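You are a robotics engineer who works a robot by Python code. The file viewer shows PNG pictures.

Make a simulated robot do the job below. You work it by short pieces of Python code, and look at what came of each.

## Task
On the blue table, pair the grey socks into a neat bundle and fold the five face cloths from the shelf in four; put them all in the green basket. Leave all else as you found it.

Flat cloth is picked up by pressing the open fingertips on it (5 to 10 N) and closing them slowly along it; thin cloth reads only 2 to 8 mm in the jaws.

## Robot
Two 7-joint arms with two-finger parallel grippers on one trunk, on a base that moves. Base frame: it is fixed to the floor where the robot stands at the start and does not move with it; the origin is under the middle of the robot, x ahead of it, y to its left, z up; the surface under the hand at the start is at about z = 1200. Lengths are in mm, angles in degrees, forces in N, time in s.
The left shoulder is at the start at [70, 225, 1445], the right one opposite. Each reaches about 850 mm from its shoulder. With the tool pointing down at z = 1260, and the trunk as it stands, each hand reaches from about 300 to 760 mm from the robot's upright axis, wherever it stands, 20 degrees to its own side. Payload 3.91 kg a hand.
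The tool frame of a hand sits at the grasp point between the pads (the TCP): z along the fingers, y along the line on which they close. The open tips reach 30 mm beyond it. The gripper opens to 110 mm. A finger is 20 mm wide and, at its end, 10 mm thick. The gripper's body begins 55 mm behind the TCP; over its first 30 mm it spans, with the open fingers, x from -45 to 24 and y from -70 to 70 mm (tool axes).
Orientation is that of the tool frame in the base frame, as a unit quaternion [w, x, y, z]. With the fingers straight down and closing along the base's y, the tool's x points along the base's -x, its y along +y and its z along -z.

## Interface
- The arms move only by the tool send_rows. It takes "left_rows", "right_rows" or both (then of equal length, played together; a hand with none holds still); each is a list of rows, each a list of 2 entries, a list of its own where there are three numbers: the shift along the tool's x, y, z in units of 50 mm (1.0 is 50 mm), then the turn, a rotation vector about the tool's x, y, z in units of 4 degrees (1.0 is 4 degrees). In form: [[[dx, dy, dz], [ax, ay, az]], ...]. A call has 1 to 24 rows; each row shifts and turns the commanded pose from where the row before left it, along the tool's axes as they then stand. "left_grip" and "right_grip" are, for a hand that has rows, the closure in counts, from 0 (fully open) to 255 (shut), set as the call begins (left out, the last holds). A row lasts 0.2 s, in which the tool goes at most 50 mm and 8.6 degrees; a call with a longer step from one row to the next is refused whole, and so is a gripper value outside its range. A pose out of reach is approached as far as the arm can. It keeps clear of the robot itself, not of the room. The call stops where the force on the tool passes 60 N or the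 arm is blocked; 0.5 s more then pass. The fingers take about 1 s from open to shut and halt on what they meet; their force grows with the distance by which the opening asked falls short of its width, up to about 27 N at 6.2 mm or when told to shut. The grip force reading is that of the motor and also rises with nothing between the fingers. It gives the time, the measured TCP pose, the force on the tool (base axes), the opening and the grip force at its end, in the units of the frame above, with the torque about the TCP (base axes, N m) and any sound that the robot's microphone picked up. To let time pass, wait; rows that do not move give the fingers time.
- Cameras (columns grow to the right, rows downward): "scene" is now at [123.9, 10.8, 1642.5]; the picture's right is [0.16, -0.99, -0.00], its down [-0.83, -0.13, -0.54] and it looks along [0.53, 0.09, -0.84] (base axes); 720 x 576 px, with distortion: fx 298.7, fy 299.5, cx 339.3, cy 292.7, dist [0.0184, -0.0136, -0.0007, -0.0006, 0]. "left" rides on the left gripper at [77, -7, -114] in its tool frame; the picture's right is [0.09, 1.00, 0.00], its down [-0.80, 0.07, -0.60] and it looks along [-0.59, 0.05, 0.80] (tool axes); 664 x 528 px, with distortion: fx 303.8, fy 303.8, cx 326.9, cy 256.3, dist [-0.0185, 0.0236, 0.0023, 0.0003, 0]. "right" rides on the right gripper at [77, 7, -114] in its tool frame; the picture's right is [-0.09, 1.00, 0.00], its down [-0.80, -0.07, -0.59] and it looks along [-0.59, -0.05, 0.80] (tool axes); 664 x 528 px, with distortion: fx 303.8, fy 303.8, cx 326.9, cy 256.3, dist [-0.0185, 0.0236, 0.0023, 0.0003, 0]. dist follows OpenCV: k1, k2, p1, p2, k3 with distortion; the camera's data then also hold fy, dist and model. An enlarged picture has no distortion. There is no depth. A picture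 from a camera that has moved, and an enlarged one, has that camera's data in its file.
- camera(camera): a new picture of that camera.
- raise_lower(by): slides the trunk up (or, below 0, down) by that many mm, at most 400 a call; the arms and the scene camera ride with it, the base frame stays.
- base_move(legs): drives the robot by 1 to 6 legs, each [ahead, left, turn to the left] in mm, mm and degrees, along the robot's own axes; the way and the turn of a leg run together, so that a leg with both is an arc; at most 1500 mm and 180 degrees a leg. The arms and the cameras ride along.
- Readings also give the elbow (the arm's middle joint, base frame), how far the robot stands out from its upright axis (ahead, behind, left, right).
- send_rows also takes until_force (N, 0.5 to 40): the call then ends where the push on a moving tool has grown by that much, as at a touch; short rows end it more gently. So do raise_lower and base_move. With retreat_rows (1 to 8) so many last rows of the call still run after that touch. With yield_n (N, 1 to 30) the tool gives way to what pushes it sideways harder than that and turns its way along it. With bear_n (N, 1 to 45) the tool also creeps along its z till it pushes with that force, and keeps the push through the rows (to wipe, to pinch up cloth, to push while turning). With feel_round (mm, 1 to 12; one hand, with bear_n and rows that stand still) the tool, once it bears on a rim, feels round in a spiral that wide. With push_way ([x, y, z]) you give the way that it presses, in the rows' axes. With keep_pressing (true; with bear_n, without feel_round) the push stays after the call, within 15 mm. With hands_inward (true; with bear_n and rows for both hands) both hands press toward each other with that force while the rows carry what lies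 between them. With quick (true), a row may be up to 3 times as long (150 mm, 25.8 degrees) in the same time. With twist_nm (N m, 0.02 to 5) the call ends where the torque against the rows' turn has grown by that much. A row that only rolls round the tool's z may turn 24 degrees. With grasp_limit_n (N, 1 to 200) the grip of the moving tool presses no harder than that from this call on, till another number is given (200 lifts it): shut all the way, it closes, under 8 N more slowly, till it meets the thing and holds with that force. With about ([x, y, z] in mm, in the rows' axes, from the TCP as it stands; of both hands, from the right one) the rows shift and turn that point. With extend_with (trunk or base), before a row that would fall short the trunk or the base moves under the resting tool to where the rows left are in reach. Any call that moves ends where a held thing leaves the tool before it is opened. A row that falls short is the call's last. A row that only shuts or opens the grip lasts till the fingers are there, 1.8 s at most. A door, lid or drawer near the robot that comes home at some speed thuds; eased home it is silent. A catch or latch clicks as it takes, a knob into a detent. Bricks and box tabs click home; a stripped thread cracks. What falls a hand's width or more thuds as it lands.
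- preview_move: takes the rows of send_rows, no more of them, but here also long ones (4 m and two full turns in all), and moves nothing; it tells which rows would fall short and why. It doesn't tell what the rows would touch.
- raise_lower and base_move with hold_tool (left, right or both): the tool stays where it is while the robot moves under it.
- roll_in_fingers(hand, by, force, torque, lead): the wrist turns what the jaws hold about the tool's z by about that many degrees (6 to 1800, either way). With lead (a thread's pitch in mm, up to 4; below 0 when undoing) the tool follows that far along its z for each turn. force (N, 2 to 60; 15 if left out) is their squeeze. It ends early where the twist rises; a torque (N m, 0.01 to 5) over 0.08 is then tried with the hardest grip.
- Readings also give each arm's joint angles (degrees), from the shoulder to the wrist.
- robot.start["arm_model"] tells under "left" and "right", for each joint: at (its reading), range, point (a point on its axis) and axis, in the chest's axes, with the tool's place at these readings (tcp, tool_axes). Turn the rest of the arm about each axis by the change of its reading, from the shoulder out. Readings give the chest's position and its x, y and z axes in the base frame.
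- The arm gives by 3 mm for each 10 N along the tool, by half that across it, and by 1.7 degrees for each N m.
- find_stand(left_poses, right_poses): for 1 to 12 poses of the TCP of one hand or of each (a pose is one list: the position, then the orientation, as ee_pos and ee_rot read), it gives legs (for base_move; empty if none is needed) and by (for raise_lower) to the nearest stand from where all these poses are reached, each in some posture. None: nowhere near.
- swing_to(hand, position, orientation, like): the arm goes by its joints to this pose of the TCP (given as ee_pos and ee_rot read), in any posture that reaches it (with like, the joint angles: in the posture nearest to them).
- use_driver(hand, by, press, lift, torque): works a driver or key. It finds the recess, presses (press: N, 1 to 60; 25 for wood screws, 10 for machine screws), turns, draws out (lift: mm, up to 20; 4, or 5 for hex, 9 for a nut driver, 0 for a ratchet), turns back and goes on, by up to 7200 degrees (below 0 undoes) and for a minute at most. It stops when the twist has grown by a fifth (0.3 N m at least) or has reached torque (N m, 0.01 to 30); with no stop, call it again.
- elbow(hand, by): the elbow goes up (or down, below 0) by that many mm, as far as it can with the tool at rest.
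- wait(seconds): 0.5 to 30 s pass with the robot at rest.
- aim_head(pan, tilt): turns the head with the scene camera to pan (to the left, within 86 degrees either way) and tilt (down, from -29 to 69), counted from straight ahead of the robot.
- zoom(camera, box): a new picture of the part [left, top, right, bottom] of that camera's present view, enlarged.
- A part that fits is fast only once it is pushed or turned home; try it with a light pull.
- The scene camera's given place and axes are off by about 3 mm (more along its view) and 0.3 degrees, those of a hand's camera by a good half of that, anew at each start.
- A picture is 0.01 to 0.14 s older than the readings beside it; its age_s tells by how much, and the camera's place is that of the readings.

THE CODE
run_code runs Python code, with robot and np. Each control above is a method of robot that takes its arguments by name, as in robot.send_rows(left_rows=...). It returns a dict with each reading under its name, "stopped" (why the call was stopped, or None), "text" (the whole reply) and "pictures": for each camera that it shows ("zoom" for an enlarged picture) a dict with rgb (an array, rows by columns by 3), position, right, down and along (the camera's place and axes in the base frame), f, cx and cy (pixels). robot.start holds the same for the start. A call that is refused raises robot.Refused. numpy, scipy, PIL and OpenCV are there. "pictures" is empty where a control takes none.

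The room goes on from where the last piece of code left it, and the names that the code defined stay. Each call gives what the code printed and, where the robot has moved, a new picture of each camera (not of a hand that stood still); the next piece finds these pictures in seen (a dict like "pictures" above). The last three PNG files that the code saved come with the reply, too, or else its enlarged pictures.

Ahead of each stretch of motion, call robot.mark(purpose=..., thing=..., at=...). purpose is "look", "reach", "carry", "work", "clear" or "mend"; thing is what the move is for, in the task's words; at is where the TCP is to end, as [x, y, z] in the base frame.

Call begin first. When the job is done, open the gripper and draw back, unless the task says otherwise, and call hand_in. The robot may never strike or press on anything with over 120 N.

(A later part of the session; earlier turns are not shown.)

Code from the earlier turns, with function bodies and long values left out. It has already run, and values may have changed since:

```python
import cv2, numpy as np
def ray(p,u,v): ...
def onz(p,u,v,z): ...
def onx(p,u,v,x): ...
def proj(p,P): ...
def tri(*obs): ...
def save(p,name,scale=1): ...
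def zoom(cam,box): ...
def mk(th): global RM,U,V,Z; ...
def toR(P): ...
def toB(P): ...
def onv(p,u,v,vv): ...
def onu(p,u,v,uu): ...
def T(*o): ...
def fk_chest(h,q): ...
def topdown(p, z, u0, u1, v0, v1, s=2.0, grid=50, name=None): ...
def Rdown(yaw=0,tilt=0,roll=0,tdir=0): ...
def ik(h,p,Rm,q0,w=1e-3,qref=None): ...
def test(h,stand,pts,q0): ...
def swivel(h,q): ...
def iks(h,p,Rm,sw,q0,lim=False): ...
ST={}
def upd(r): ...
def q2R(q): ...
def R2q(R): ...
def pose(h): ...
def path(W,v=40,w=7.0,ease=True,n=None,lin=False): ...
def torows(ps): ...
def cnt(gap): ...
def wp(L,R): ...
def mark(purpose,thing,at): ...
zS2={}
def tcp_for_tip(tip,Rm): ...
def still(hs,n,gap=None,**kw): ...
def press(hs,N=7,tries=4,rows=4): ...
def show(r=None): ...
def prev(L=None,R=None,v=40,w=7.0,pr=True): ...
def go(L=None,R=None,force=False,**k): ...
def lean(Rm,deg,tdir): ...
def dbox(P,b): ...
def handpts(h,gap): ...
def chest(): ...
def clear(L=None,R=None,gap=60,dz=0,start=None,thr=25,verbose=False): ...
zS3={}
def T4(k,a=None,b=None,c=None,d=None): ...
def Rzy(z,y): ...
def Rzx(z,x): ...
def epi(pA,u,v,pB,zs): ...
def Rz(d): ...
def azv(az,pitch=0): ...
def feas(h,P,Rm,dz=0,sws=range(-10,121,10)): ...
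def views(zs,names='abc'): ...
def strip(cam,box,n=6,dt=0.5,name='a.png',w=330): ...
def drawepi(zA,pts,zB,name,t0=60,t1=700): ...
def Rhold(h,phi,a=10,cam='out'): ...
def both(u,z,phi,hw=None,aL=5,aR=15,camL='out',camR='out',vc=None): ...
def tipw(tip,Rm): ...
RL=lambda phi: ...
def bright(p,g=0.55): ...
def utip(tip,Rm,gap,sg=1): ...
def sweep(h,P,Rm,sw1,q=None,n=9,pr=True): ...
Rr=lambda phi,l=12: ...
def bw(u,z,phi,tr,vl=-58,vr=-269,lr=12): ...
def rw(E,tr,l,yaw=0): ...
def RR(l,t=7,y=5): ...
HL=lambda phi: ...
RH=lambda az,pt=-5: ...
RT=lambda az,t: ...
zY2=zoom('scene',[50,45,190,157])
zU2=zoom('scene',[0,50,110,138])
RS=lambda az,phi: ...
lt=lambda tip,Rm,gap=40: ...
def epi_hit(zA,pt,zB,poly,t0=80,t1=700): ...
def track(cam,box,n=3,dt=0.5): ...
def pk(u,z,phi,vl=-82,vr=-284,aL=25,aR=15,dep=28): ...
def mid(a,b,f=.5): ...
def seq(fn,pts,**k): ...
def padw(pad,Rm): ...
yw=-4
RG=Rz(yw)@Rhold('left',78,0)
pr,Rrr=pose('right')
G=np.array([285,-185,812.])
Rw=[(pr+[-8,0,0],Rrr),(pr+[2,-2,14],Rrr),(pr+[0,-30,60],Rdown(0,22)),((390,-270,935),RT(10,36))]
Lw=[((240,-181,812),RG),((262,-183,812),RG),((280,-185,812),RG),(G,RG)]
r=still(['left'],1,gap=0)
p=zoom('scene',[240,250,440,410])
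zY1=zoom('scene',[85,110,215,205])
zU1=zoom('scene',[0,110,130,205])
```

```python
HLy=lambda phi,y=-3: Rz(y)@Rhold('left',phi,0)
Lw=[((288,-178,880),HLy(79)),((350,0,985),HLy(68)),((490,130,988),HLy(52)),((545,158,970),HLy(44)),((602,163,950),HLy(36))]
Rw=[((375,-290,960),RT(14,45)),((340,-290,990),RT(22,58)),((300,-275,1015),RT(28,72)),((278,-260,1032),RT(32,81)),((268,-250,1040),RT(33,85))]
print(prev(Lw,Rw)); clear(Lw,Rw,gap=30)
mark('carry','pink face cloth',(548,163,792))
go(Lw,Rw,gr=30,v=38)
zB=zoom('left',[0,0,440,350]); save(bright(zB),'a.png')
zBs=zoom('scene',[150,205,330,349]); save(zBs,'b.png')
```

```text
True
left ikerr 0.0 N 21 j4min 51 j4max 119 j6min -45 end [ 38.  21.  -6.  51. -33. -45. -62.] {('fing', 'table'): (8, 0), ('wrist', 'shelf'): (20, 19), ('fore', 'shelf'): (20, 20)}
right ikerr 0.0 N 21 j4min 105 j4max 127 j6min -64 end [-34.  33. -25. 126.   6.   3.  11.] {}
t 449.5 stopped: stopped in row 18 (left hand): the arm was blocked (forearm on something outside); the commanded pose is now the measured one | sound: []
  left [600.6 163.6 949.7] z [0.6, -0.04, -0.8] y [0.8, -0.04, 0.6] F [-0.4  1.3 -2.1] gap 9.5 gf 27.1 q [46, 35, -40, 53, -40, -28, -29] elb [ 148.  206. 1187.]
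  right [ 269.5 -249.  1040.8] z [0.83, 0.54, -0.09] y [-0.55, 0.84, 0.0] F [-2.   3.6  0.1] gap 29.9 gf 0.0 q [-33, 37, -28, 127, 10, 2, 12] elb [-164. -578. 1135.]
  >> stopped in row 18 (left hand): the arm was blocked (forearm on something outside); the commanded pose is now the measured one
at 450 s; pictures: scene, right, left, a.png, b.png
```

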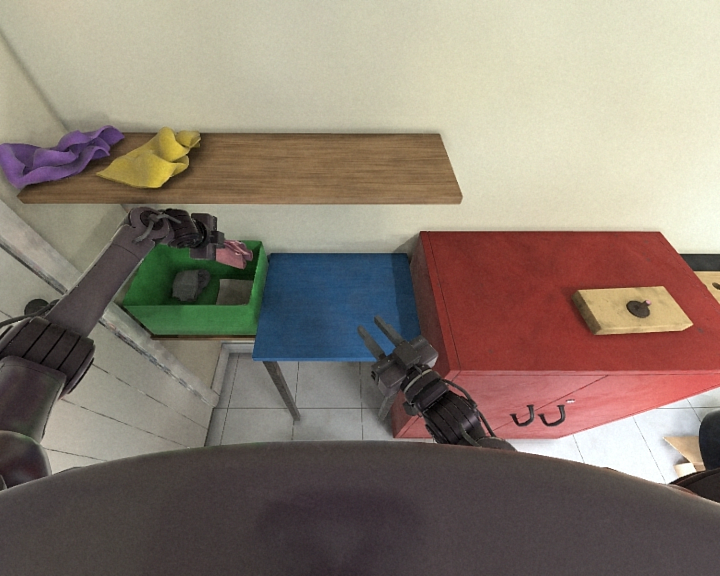

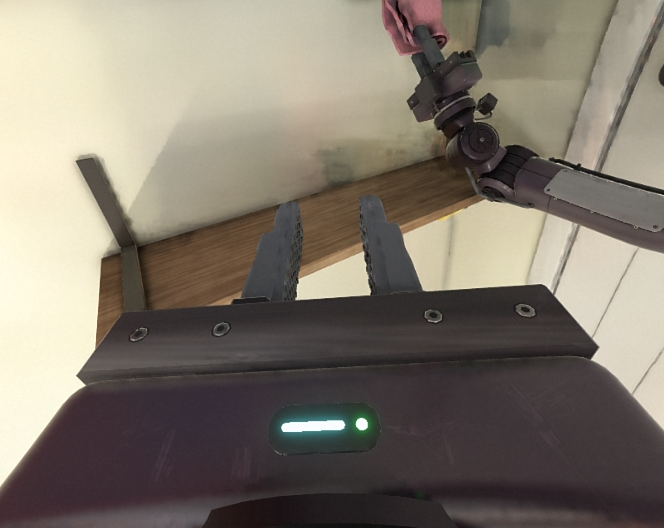

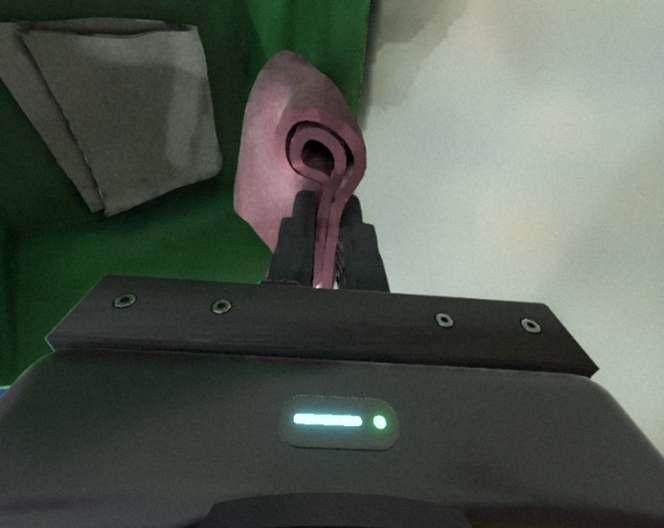

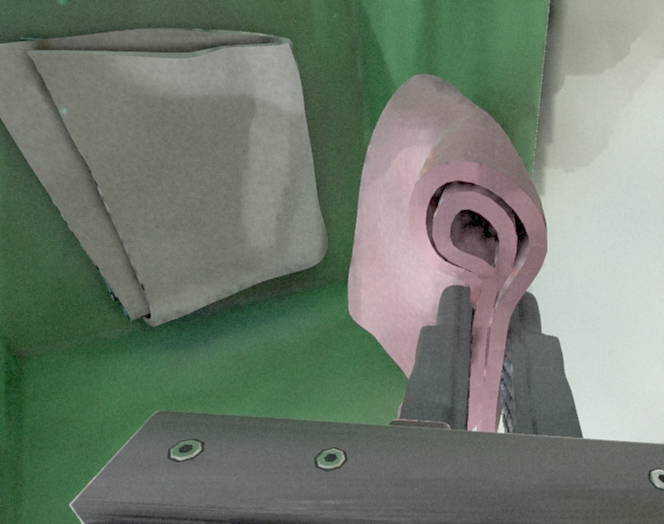

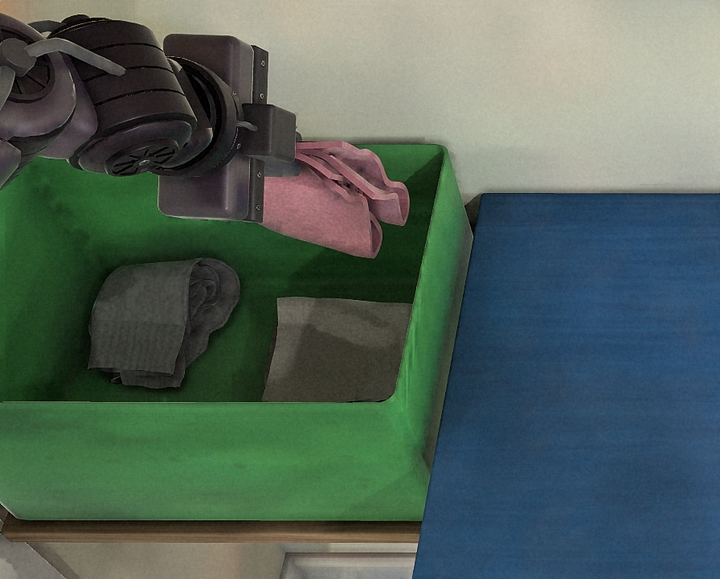

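```python
q=np.array(ST['left_joint angles'],float); _,_,j,_=fk_chest('left',q); print((j+chest()).round(0))
z=zoom('right',[420,110,580,237]); save(z,'a.png')
z=zoom('scene',[105,180,205,260]); save(z,'b.png')
```

```text
[[ -45.  -25. 1351.]
 [ -45.   45. 1351.]
 [   9.   97. 1300.]
 [ 150.  207. 1188.]
 [ 433.  203. 1148.]
 [ 485.  168. 1106.]
 [ 518.  166. 1062.]]
at 451 s; pictures: a.png, b.png
```

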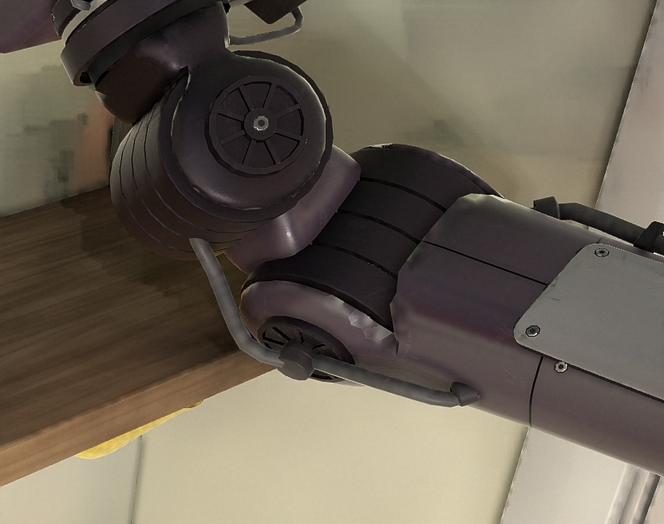

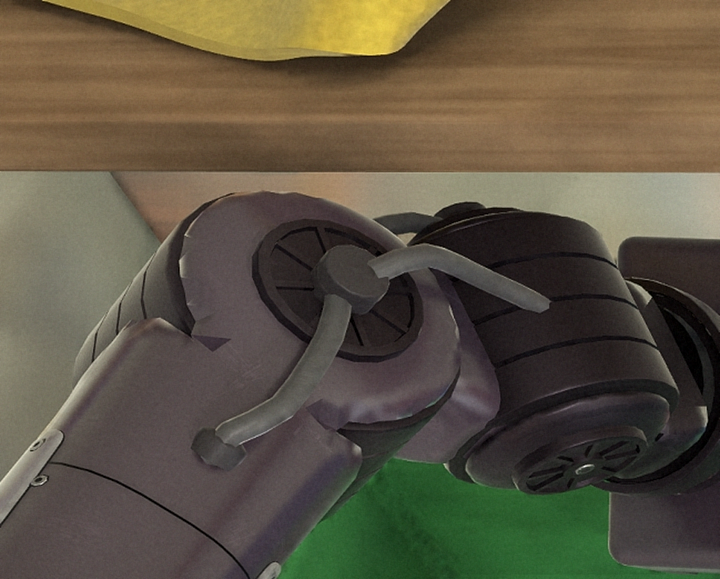

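```python
mark('carry','pink face cloth',(546,163,792))
go([((594,163,932),HLy(37))],n=3,quiet=True)
r=upd(robot.raise_lower(by=-66)); show(r)
Lw=[((584,163,843),HLy(26)),((560,163,815),HLy(15)),((546,163,793),HLy(9))]
clear(Lw,None,gap=12)
go(Lw,v=22)
p=zoom('left',[130,0,560,344]); save(bright(p),'a.png')
```

```text
t 453.6 stopped: None | sound: []
  left [592.6 162.8 868.8] z [0.6, -0.04, -0.8] y [0.8, -0.04, 0.6] F [ 0.4  1.2 -1.8] gap 9.5 gf 27.1 q [45, 35, -40, 53, -38, -28, -29] elb [ 143.  207. 1116.]
  right [ 268.8 -249.   975.4] z [0.83, 0.54, -0.09] y [-0.55, 0.84, 0.0] F [-1.7  1.4  1.3] gap 29.9 gf 0.1 q [-33, 37, -28, 127, 10, 2, 12] elb [-163. -577. 1069.]
left ikerr 0.1 N 5 j4min 6 j4max 51 j6min -50 end [ 59.  15. -14.   6. -33. -50. -68.] {('body', 'bF'): (5, 4)}
t 455.5 stopped: None | sound: []
  left [547.8 162.7 792.2] z [0.16, 0.0, -0.99] y [0.99, -0.05, 0.16] F [ 0.   0.5 -0.5] gap 9.5 gf 27.1 q [61, 15, -19, 3, -36, -47, -64] elb [ 219.  114. 1161.]
  right [ 269.1 -249.2  975. ] z [0.83, 0.54, -0.09] y [-0.55, 0.84, 0.0] F [-0.8  1.1  0.5] gap 29.9 gf 0.1 q [-33, 37, -28, 127, 10, 2, 12] elb [-164. -577. 1068.]
at 456 s; pictures: scene, right, left, a.png
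```

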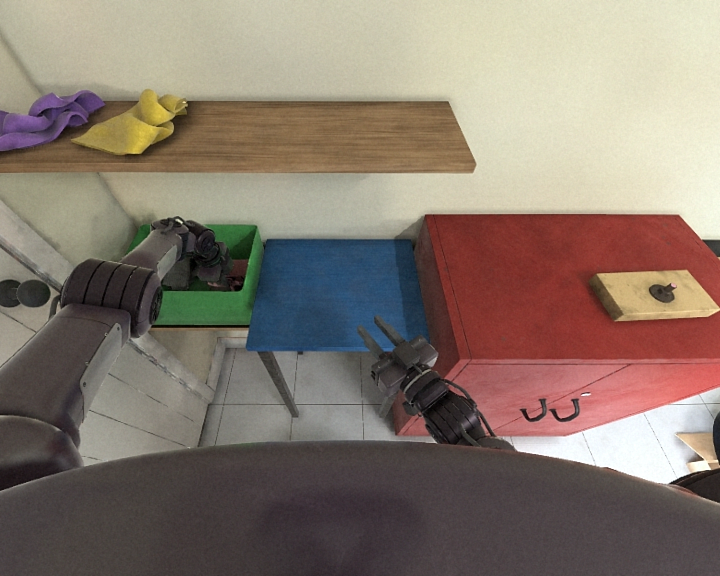

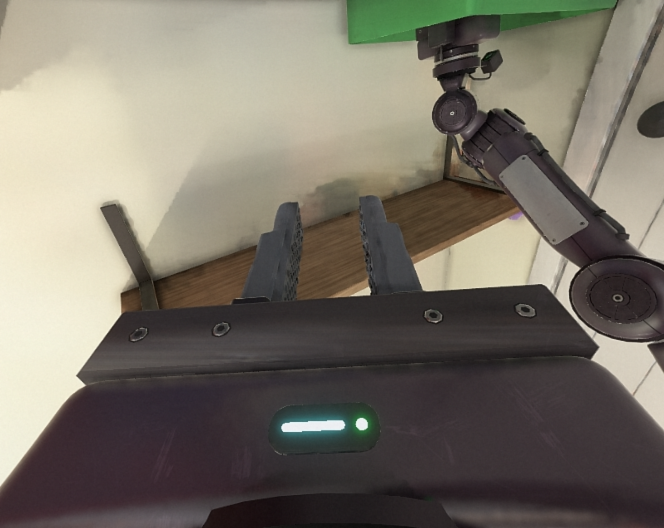

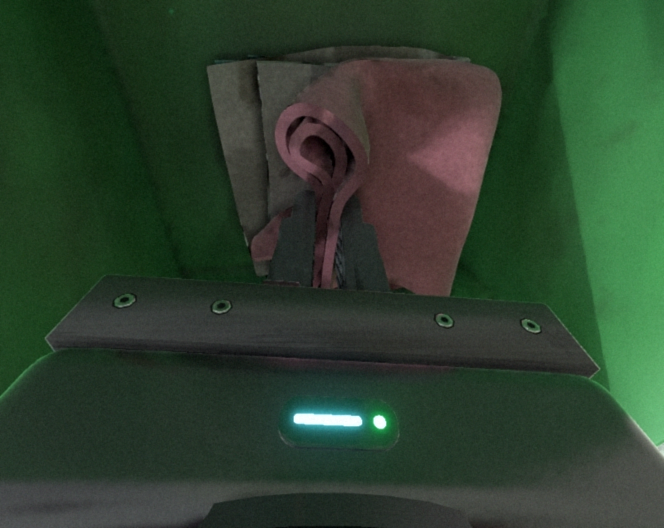

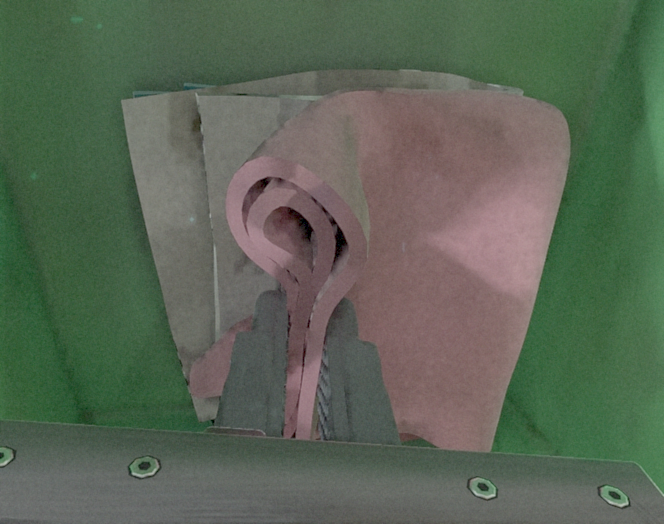

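```python
mark('clear','pink face cloth',(410,140,975))
go([((544,163,805),HLy(10))],gl=56,n=5,ease=False,quiet=True)
Lw=[((545,166,842),HLy(10)),((548,172,878),HLy(14))]
clear(Lw,None,gap=56,thr=60)
go(Lw,v=25)
p=zoom('left',[130,0,560,344]); save(bright(p),'a.png')
q=np.array(ST['left_joint angles'],float); _,_,j,_=fk_chest('left',q); print((j+chest()).round(0)[3:])
zY3=zoom('scene',[65,70,205,182]); zU3=zoom('scene',[0,75,110,163]); save(zY3,'b.png'); save(zU3,'c.png')
```

```text
left ikerr 0.0 N 4 j4min 18 j4max 40 j6min -62 end [ 47.  22.  -7.  40. -57. -62. -46.] {('fing', 'bF'): (30, 0), ('body', 'bF'): (3, 0), ('body', 'bR'): (43, 0), ('fore', 'shelf'): (41, 3)}
t 458.5 stopped: None | sound: []
  left [547.5 172.2 878.9] z [0.24, -0.01, -0.97] y [0.97, -0.05, 0.24] F [-1.1  0.7 -1.4] gap 55.8 gf 0.1 q [49, 25, -14, 40, -61, -57, -38] elb [ 175.  165. 1120.]
  right [ 269. -249.  975.] z [0.83, 0.55, -0.09] y [-0.55, 0.84, 0.0] F [-2.7  1.   1.2] gap 29.9 gf 0.1 q [-33, 37, -28, 127, 10, 2, 12] elb [-163. -577. 1068.]
[[ 175.  166. 1120.]
 [ 454.  224. 1097.]
 [ 499.  172. 1067.]
 [ 513.  172. 1013.]]
at 459 s; pictures: scene, left, a.png, b.png, c.png
```

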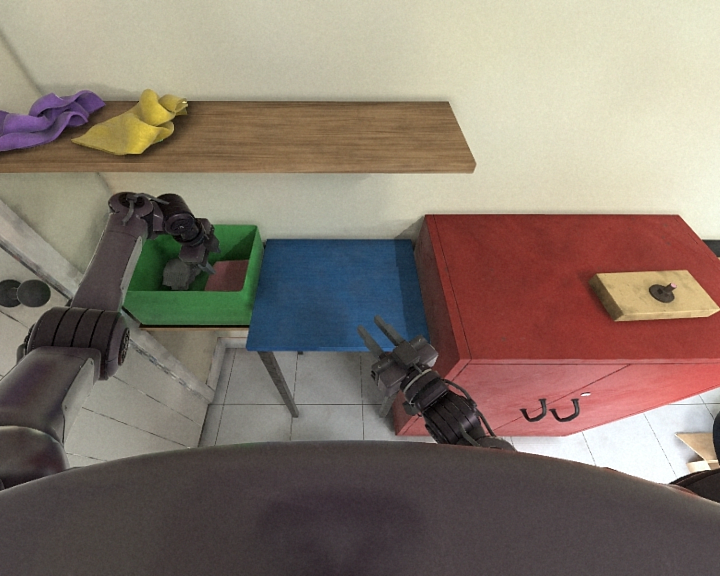

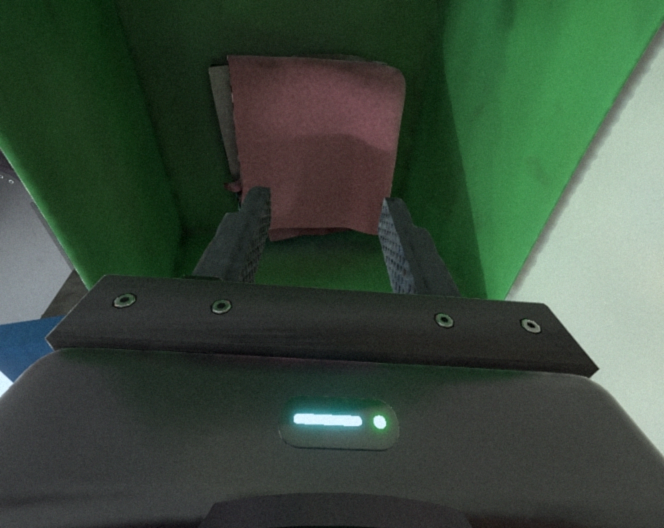

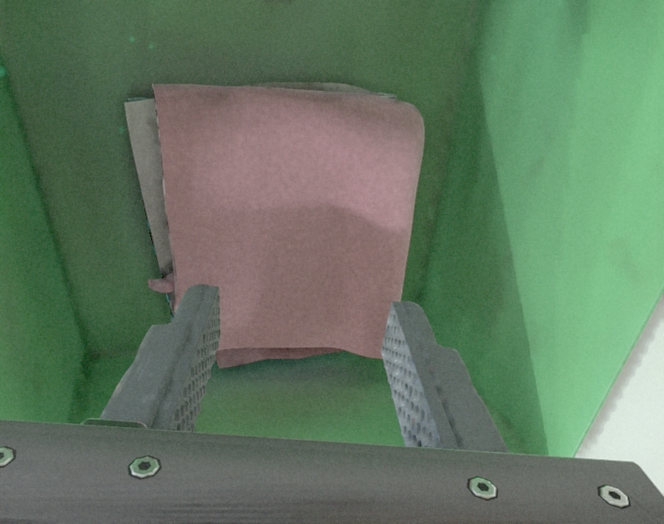

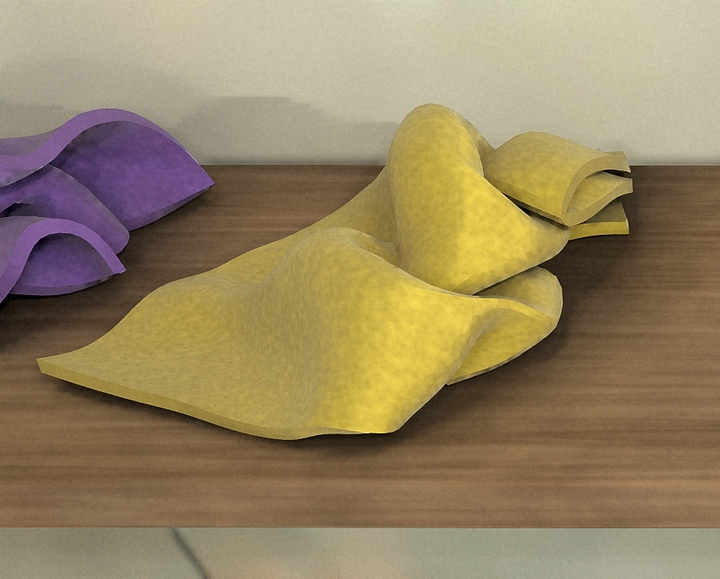

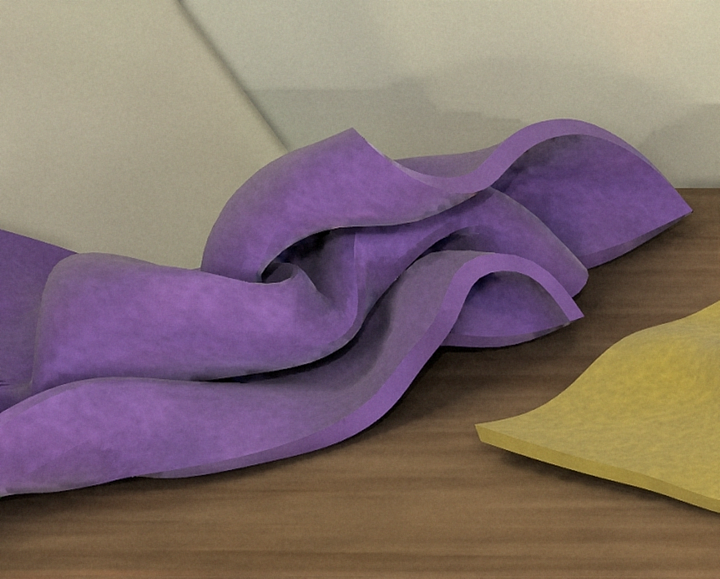

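```python
z=zoom('left',[200,130,350,250]); save(bright(z,.45),'a.png')
for px,zz in [((152,85),765),((420,110),765),((219,366),755),((385,358),765),((150,284),745)]: print(px,toR(onz(p,*px,zz)).round(0))
print('Y',T((zY1,62,376),(zY3,38,359)),T((zY1,62,376),(zY2,33,374)))
print('Y back top',T((zY1,626,141),(zY2,660,176)))
print('U top',T((zU1,440,147),(zU2,244,133)),'U front',T((zU1,611,284),(zU2,492,343)),'U back',T((zU1,689,186),(zU2,613,240)))
save(zS2['purple'],'b.png'); save(zS2['yellow'],'c.png')
```

```text
(152, 85) [514. 235. 765.]
(420, 110) [630. 228. 765.]
(219, 366) [530.  94. 755.]
(385, 358) [633.  94. 765.]
(150, 284) [499. 144. 745.]
Y (array([ 531.7,  293.5, 1205.2]), [0.0, 0.0]) (array([ 531.4,  293.3, 1205.4]), [0.1, 0.1])
Y back top (array([ 702.7,  143.4, 1200.5]), [0.4, 0.4])
U top (array([ 601. ,  329.5, 1252.8]), [0.1, 0.1]) U front (array([ 597.3,  297.2, 1202.6]), [0.0, 0.0]) U back (array([ 673.6,  299.7, 1200.4]), [0.1, 0.1])
at 459 s; pictures: a.png, b.png, c.png
```

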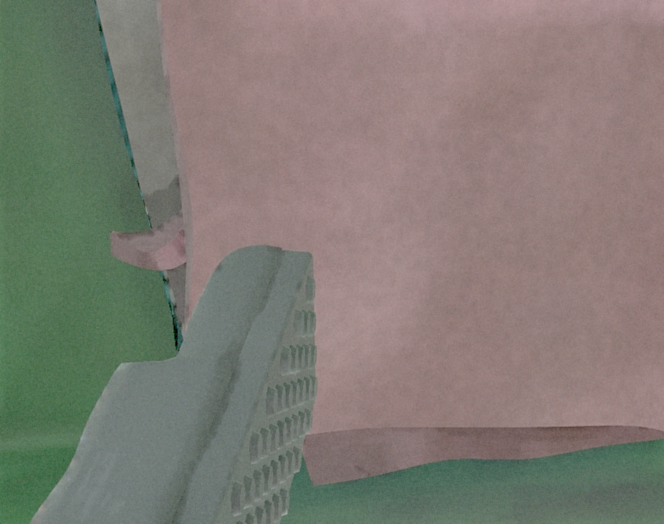

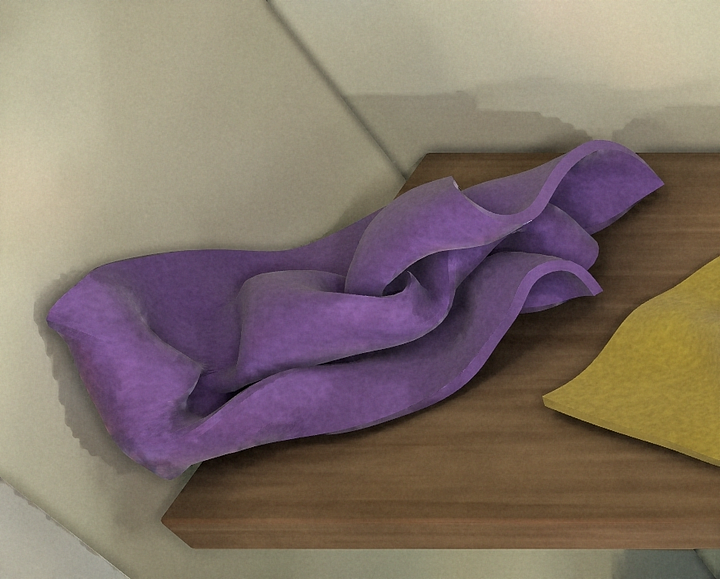

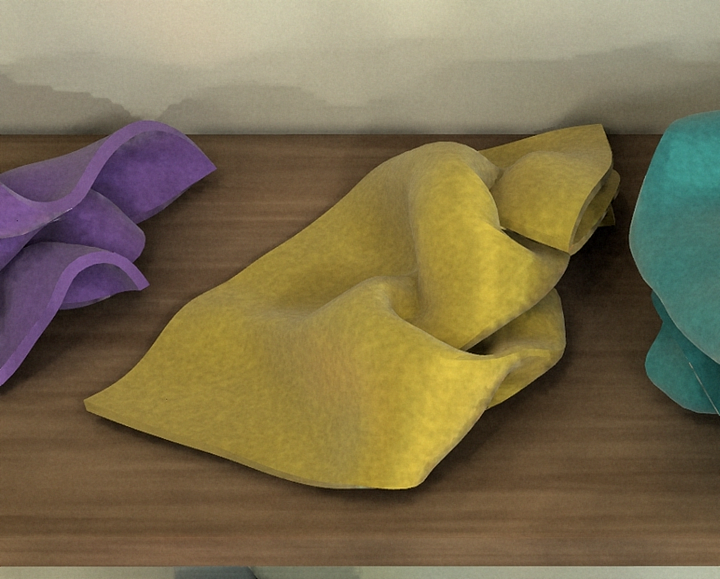

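```python
zA=zS2['purple']; zBb=zS3['purple']
pts=[(451,177),(420,185),(390,203),(368,230),(352,262),(470,203),(500,215)]
drawepi(zA,pts,zBb,'e',600,1000)
```

```text
at 459 s; pictures: e1.png, e2.png
```

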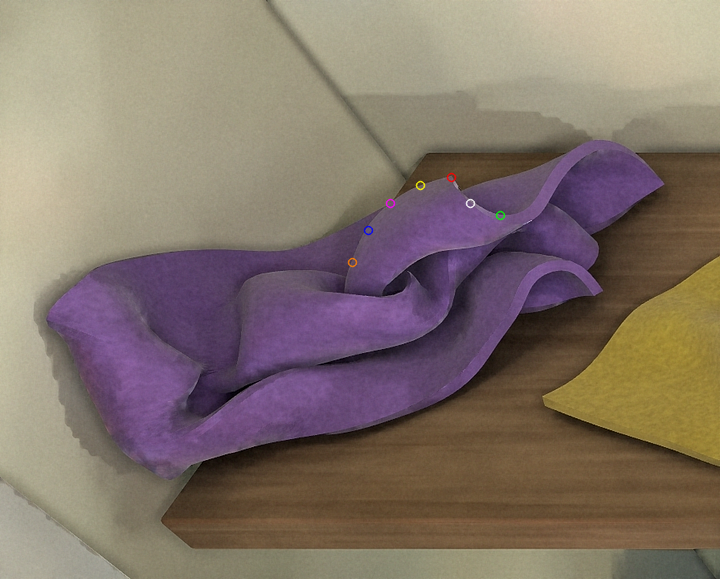

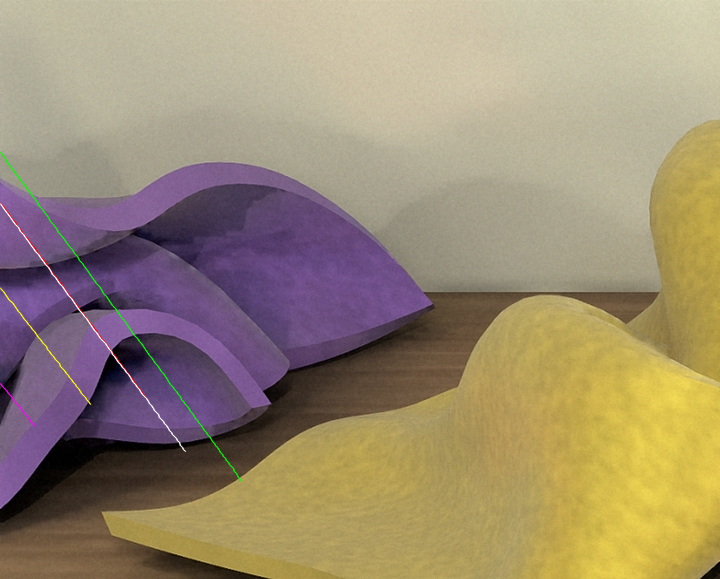

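```python
drawepi(zA,pts,zU2,'e',600,1000)
print('U',T((zA,451,177),(zU2,244,133)))
left=[(244,133),(200,150),(160,172),(125,200),(100,235),(86,280)]
right=[(244,133),(270,155),(297,174),(330,184),(365,186),(395,165),(430,143),(470,136)]
for pt in pts[1:5]: print('L',epi_hit(zA,pt,zU2,left,600,1000))
for pt in pts[5:]+[(520,200),(550,165),(590,140)]: print('R',epi_hit(zA,pt,zU2,right,600,1000))
low=[(150,290),(165,265),(200,245),(250,237),(300,232),(350,215),(390,203)]
for pt in [(385,290),(400,270),(430,252),(470,245),(510,232)]: print('low',epi_hit(zA,pt,zU2,low,600,1000))
```

```text
U (array([ 612.1,  339.1, 1249.1]), [0.2, 0.2])
L (array([ 612.,  354., 1245.]), np.float64(0.4))
L (array([ 605.,  366., 1242.]), np.float64(0.2))
L (array([ 592.,  371., 1238.]), np.float64(0.3))
L (array([ 580.,  376., 1232.]), np.float64(0.2))
R (array([ 589.,  318., 1254.]), np.float64(0.2))
R (array([ 593.,  313., 1245.]), np.float64(0.2))
R (array([ 615.,  320., 1236.]), np.float64(0.4))
R (array([ 638.,  317., 1235.]), np.float64(0.4))
R (array([ 656.,  307., 1235.]), np.float64(11.4))
low (array([ 571.,  363., 1225.]), np.float64(8.5))
low (array([ 578.,  356., 1230.]), np.float64(0.3))
low (array([ 586.,  347., 1232.]), np.float64(0.1))
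low (array([ 590.,  331., 1233.]), np.float64(0.5))
low (array([ 597.,  317., 1234.]), np.float64(0.2))
at 459 s; pictures: e1.png, e2.png
```

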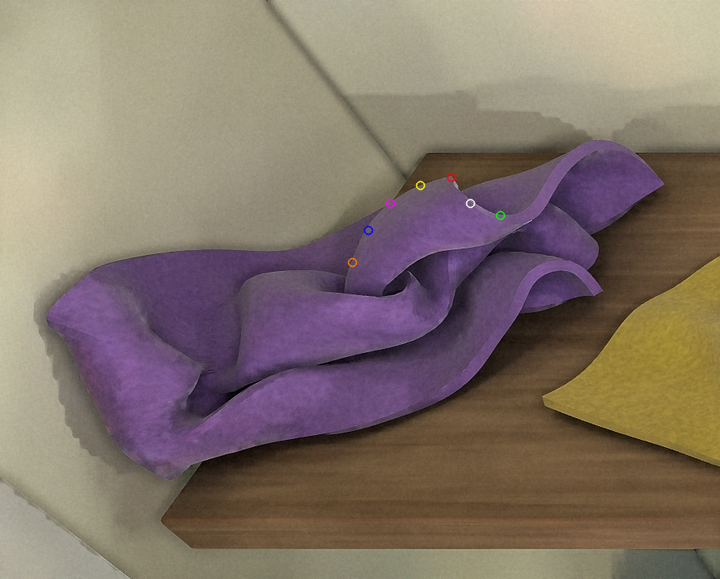

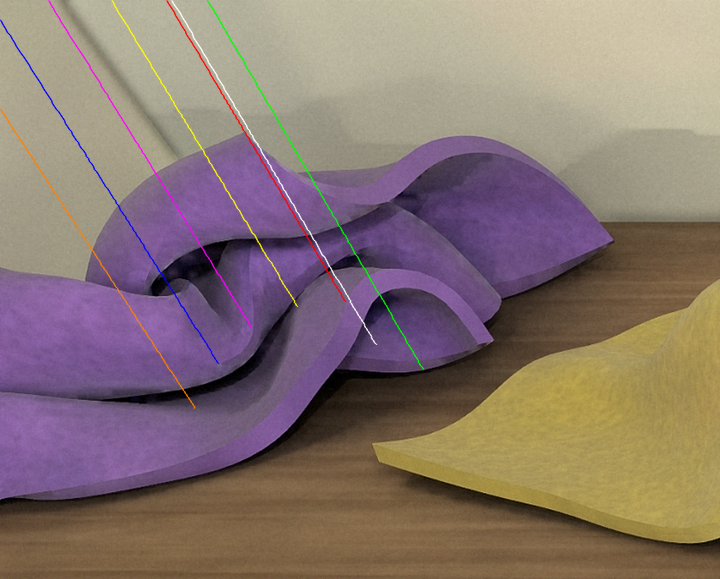

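```python
zy=zS2['yellow']
print('Y',T((zy,85,400),(zY2,33,374)))
for pt in [(150,425),(230,458),(320,483),(410,487)]: print('front',epi_hit(zy,pt,zY2,[(33,374),(120,402),(220,432),(290,443),(340,441),(405,446)],500,900))
for pt in [(115,383),(145,355),(170,320),(200,295),(260,255)]: print('back',epi_hit(zy,pt,zY2,[(33,374),(80,367),(115,348),(150,315),(200,295),(280,268)],500,900))
for az in (-25,-15,-5):
  for t in (30,35,40):
    Rm=Rz(az)@lean(Rdown(0,t),7,-90); print(az,t,feas('left',tcp_for_tip((543,280,1207),Rm),Rm,dz=161,sws=range(-20,61,20)))
```

```text
Y (array([ 530.9,  293.2, 1205.5]), [0.1, 0.1])
front (array([ 520.,  266., 1204.]), np.float64(0.6))
front (array([ 503.,  230., 1204.]), np.float64(0.4))
front (array([ 492.,  194., 1204.]), np.float64(0.6))
front (array([ 489.,  161., 1204.]), np.float64(0.2))
back (array([ 544.,  290., 1201.]), np.float64(0.5))
back (array([ 560.,  285., 1200.]), np.float64(0.2))
back (array([ 577.,  281., 1203.]), np.float64(0.4))
back (array([ 592.,  276., 1202.]), np.float64(0.1))
back (array([ 619.,  262., 1200.]), np.float64(0.1))
-25 30 [(-20, [65, 23, 52, 35, -81, -97, 12])]
-25 35 [(60, [67, 50, -29, 40, -84, -14, 44])]
-25 40 [(60, [61, 54, -29, 48, -78, -6, 47])]
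-15 30 [(60, [67, 50, -32, 45, -83, -19, 58])]
-15 35 [(60, [60, 55, -31, 55, -78, -12, 61])]
-15 40 [(40, [47, 48, -4, 58, -80, -26, 54]), (60, [53, 58, -27, 62, -72, -8, 63])]
-5 30 [(60, [63, 53, -32, 56, -80, -20, 73])]
-5 35 [(40, [49, 47, -6, 61, -81, -34, 66]), (60, [55, 57, -29, 64, -74, -17, 75])]
-5 40 [(20, [41, 37, 15, 65, -82, -47, 57]), (40, [41, 48, -2, 68, -76, -30, 66]), (60, [47, 60, -25, 71, -67, -15, 76])]
at 459 s; pictures: none, as the robot has not moved
```

```python
for dz in (66,161):
 for az in (-10,0,8):
  for t in (40,45,50):
    Rm=Rz(az)@lean(Rdown(0,t),7,-90); print(dz,az,t,feas('left',tcp_for_tip((543,280,1207),Rm),Rm,dz=dz,sws=range(0,61,20)))
```

```text
66 -10 40 [(60, [69, 61, -36, 65, -79, -10, 76])]
66 -10 45 [(40, [52, 53, -6, 68, -83, -24, 69]), (60, [60, 64, -31, 72, -72, -7, 77])]
66 -10 50 [(40, [44, 54, -1, 74, -77, -21, 69]), (60, [50, 67, -24, 77, -65, -6, 78])]
66 0 40 [(60, [65, 62, -34, 72, -77, -17, 88])]
66 0 45 [(40, [48, 52, -4, 76, -80, -31, 80]), (60, [56, 65, -28, 79, -70, -16, 89])]
66 0 50 [(20, [41, 40, 16, 79, -82, -44, 70]), (40, [40, 53, 1, 82, -74, -29, 79]), (60, [46, 67, -21, 84, -63, -16, 88])]
66 8 40 [(60, [63, 61, -33, 76, -77, -23, 97])]
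66 8 45 [(40, [46, 51, -4, 80, -79, -38, 88]), (60, [55, 64, -27, 82, -70, -24, 97])]
66 8 50 [(20, [39, 38, 16, 84, -80, -51, 76]), (40, [38, 52, 1, 86, -72, -38, 86]), (60, [45, 66, -21, 88, -63, -25, 96])]
161 -10 40 [(40, [44, 48, -3, 63, -78, -28, 60]), (60, [50, 59, -26, 67, -69, -11, 70])]
161 -10 45 [(20, [38, 38, 18, 66, -80, -40, 51]), (40, [37, 49, 1, 69, -72, -24, 60]), (60, [41, 61, -21, 72, -63, -9, 70])]
161 -10 50 [(0, [37, 26, 34, 69, -80, -51, 39]), (20, [32, 37, 20, 71, -75, -35, 49]), (40, [29, 50, 4, 74, -67, -20, 59]), (60, [33, 63, -16, 77, -56, -7, 70])]
161 0 40 [(0, [42, 25, 31, 68, -83, -65, 51]), (20, [39, 36, 15, 69, -80, -49, 62]), (40, [39, 48, -2, 71, -74, -34, 71]), (60, [45, 60, -24, 74, -66, -19, 81])]
161 0 45 [(0, [36, 24, 32, 74, -77, -60, 47]), (20, [33, 36, 18, 75, -74, -45, 59]), (40, [32, 49, 2, 77, -68, -31, 70]), (60, [37, 62, -19, 80, -59, -18, 81])]
161 0 50 [(0, [31, 23, 33, 79, -71, -55, 43]), (20, [27, 35, 20, 80, -68, -42, 56]), (40, [25, 49, 5, 82, -61, -29, 68]), (60, [28, 63, -13, 84, -51, -17, 80])]
161 8 40 [(0, [39, 22, 30, 74, -76, -69, 55]), (20, [37, 35, 15, 74, -76, -54, 68]), (40, [37, 47, -2, 76, -72, -40, 79]), (60, [44, 60, -23, 78, -65, -26, 90])]
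161 8 45 [(0, [33, 21, 31, 81, -69, -65, 49]), (20, [30, 34, 17, 81, -69, -51, 64]), (40, [30, 48, 2, 82, -65, -38, 77]), (60, [35, 61, -18, 84, -57, -26, 89])]
161 8 50 [(0, [28, 20, 31, 86, -61, -60, 43]), (20, [24, 33, 19, 86, -61, -48, 60]), (40, [23, 48, 5, 87, -57, -36, 73]), (60, [27, 62, -14, 88, -49, -26, 87])]
at 459 s; pictures: none, as the robot has not moved
```

```python
Lw=[((525,172,922),HL(30)),((395,150,965),HL(58))]
clear(Lw,None,gap=50,thr=50)
go(Lw,gl=38,v=40,quiet=True)
mark('reach','yellow face cloth',(523,283,1230))
r=upd(robot.raise_lower(by=160)); show(r)
Ry=Rz(-4)@lean(Rdown(0,42),7,-90)
Lw=[((355,185,1225),Rz(8)@Rdown(-55,72)),((395,240,1310),Rz(4)@Rdown(-15,66)),((465,275,1305),Rz(-2)@lean(Rdown(0,52),4,-90)),tipw((532,281,1238),Ry)]
print(prev(Lw)); clear(Lw,None,gap=40,thr=50)
```

```text
left ikerr 0.0 N 8 j4min 39 j4max 119 j6min -58 end [-22.  35.   8. 119. -18. -37. -45.] {('fing', 'bF'): (46, 5), ('wrist', 'shelf'): (42, 2), ('fore', 'shelf'): (34, 1)}
t 464.0 stopped: None | sound: []
  left [ 395.7  149.8 1123. ] z [0.85, 0.0, -0.53] y [0.53, 0.01, 0.85] F [ 0.7  1.8 -1.1] gap 37.7 gf 0.0 q [-23, 44, 4, 120, -13, -35, -39] elb [-111.  255. 1239.]
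  right [ 268.9 -248.8 1134.5] z [0.83, 0.54, -0.09] y [-0.55, 0.84, 0.0] F [-1.1  2.8 -0.3] gap 29.9 gf 0.1 q [-33, 37, -28, 127, 10, 2, 12] elb [-163. -577. 1227.]
True
left ikerr 0.0 N 18 j4min 85 j4max 135 j6min -38 end [-44. 114.  27.  85. -28.  14. 114.] {('fing', 'shelf'): (28, 17), ('body', 'lwall'): (48, 17), ('body', 'frame'): (31, 17), ('wrist', 'frame'): (36, 17), ('fore', 'lwall'): (19, 15), ('upper', 'lwall'): (22, 15)}
at 464 s; pictures: scene, right, left
```

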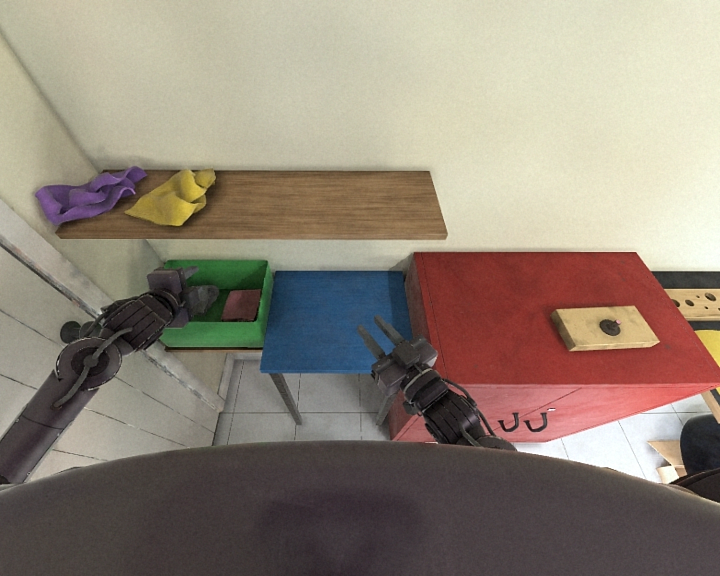

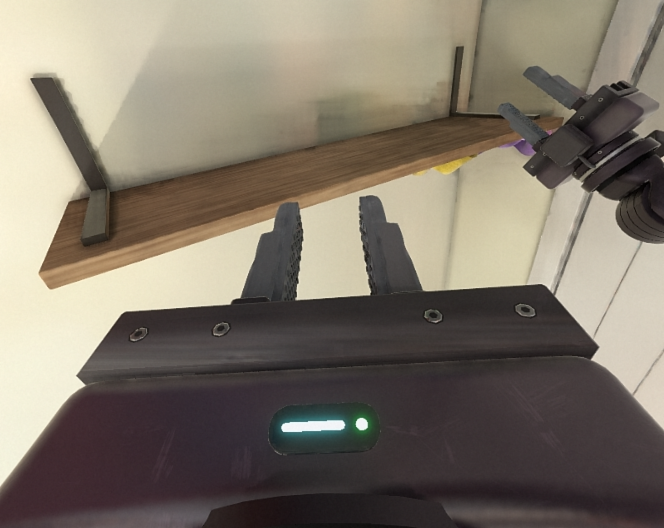

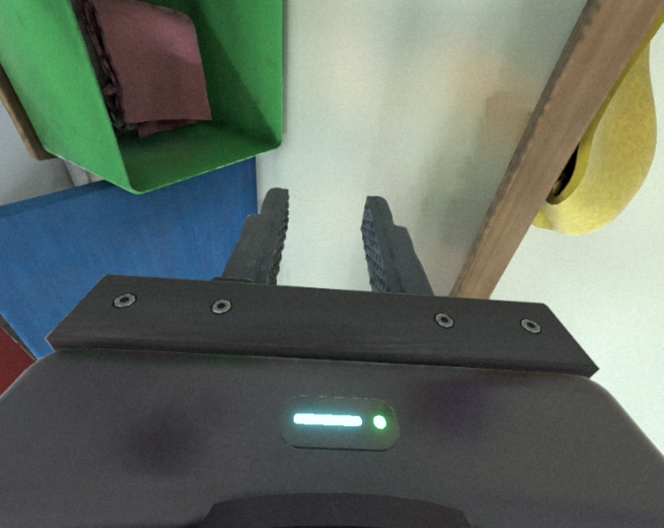

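```python
z=zoom('left',[60,0,260,160]); save(bright(z,.45),'a.png')
go(Lw,v=42)
zL=zoom('left',[120,0,560,350]); save(zL,'b.png')
zS=zoom('scene',[20,140,230,260]); save(zS,'c.png')
```

```text
t 468.1 stopped: None | sound: []
  left [ 511.5  285.8 1261.1] z [0.66, -0.14, -0.74] y [0.07, 0.99, -0.12] F [ 0.1  1.6 -1.7] gap 37.7 gf 0.1 q [42, 57, -10, 76, -74, -21, 76] elb [  77.  296. 1335.]
  right [ 268.1 -248.6 1135.2] z [0.83, 0.54, -0.09] y [-0.55, 0.84, 0.0] F [-2.4  1.1  1. ] gap 29.9 gf 0.0 q [-33, 37, -28, 127, 10, 2, 12] elb [-164. -578. 1229.]
at 468 s; pictures: scene, left, a.png, b.png, c.png
```

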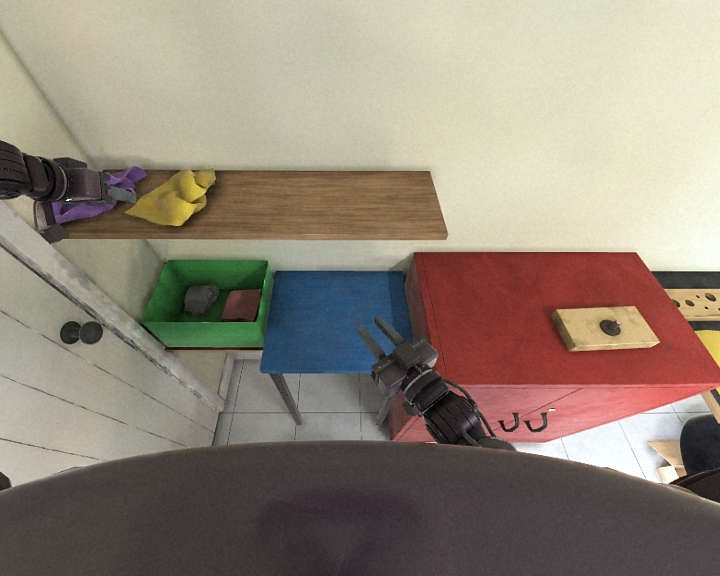

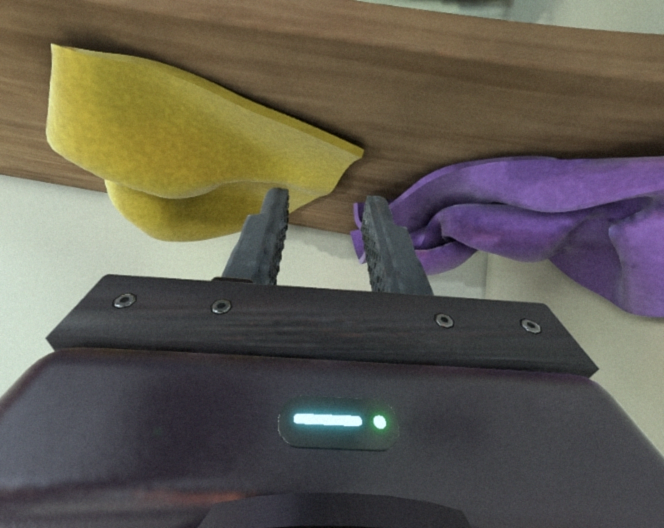

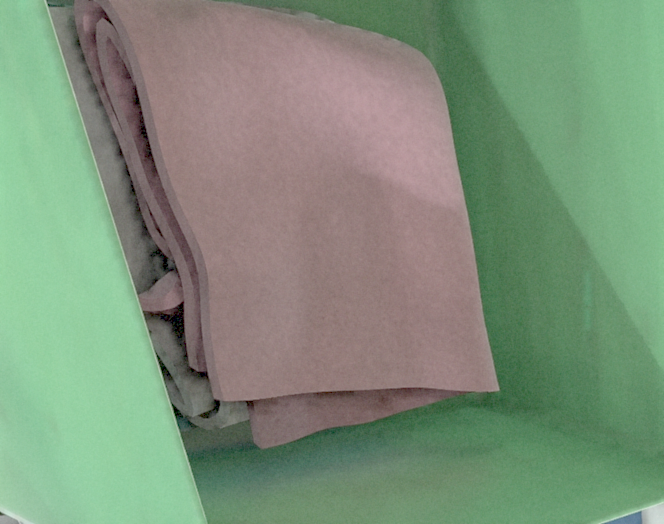

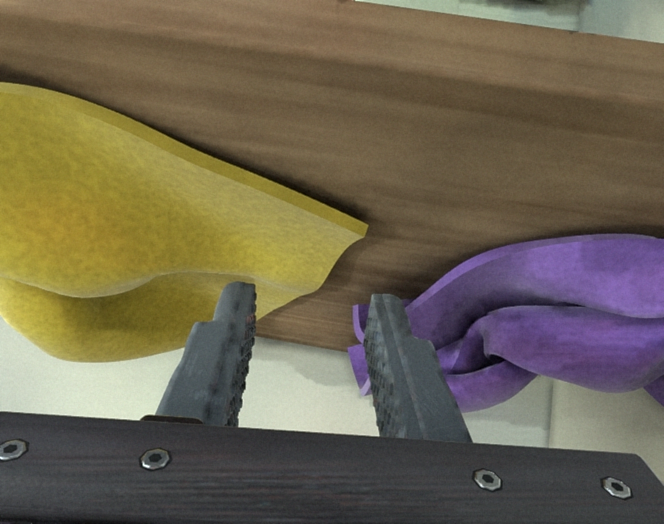

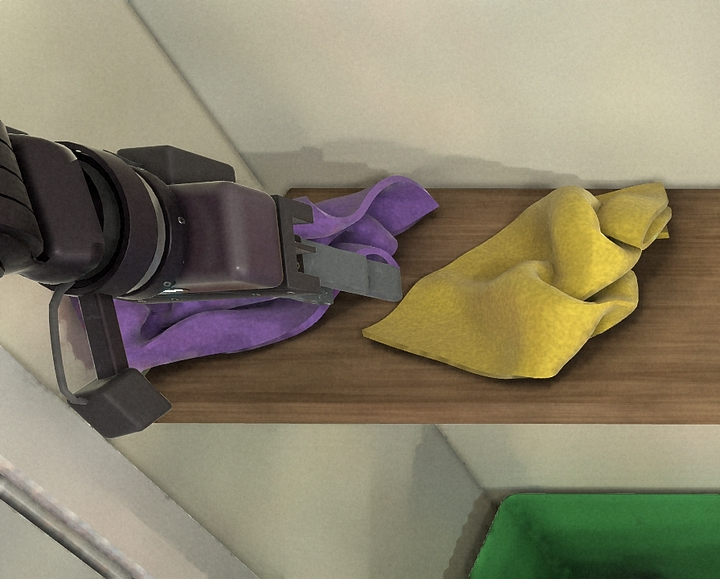

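```python
zStack=z
a=np.array(z['rgb'],float)[170:460,100:330]/255
a=cv2.GaussianBlur(a,(0,0),0.8); a=(a/np.percentile(a,99)).clip(0,1)**0.6
save(cv2.resize((a*255).astype(np.uint8),None,fx=3,fy=3,interpolation=cv2.INTER_CUBIC),'a.png')
print(toR(np.array(z['position'])).round(0))
for px,zz in [((140,302),748),((180,275),750),((165,255),752),((195,370),758),((218,400),763),((262,445),760),((90,30),760)]: print(px,toR(onz(z,*px,zz)).round(0))
print('Y',T((zL,366,236),(zS,362,329)))
```

```text
[ 296.  226. 1178.]
(140, 302) [501. 146. 748.]
(180, 275) [516. 154. 750.]
(165, 255) [512. 161. 752.]
(195, 370) [508. 124. 758.]
(218, 400) [510. 115. 763.]
(262, 445) [524.  95. 760.]
(90, 30) [505. 223. 760.]
Y (array([ 532.5,  294.7, 1204.5]), [0.0, 0.0])
at 468 s; pictures: a.png
```

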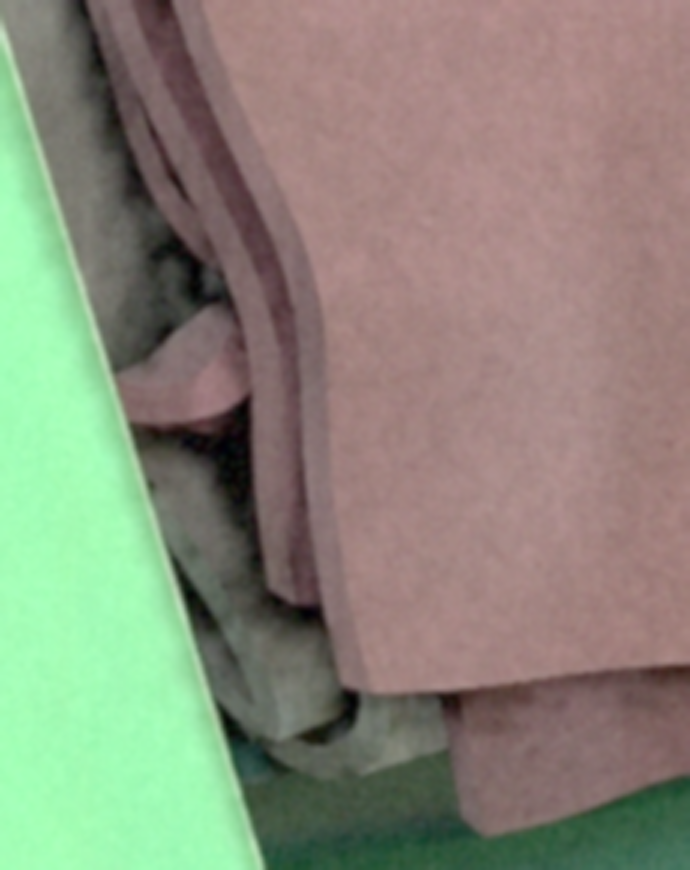

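```python
go([tipw((539,286,1222),Ry),tipw((539,286,1211),Ry)],v=15)
pw=list(map(float,pose('left')[1].T@np.array([0,0,-1.])))
try:
    r=still(['left'],4,bear_n=7,push_way=pw); show(r)
except robot.Refused as e: print('refused',e)
zL=zoom('left',[180,80,480,318]); save(zL,'b.png')
zS=zoom('scene',[80,160,200,256]); save(zS,'c.png')
```

```text
t 469.9 stopped: None | sound: []
  left [ 518.9  289.3 1233.1] z [0.66, -0.14, -0.74] y [0.07, 0.99, -0.12] F [ 0.1  0.2 -0.9] gap 37.7 gf 0.0 q [39, 56, -10, 74, -70, -20, 73] elb [  74.  294. 1325.]
  right [ 268.8 -248.5 1134.9] z [0.83, 0.54, -0.09] y [-0.55, 0.84, 0.0] F [-2.   0.1  0.6] gap 29.9 gf 0.1 q [-33, 37, -28, 127, 10, 2, 12] elb [-164. -578. 1228.]
t 470.9 stopped: None | sound: []
  left [ 519.   289.8 1231.4] z [0.67, -0.13, -0.73] y [0.07, 0.99, -0.12] F [0.2 0.  7.7] gap 37.7 gf 0.1 q [38, 56, -10, 74, -68, -20, 72] elb [  72.  293. 1324.]
  right [ 268.2 -249.2 1135. ] z [0.83, 0.54, -0.09] y [-0.55, 0.84, 0.0] F [-0.9  0.8  0.7] gap 29.9 gf 0.1 q [-33, 37, -28, 127, 10, 2, 12] elb [-163. -577. 1228.]
at 471 s; pictures: scene, left, b.png, c.png
```

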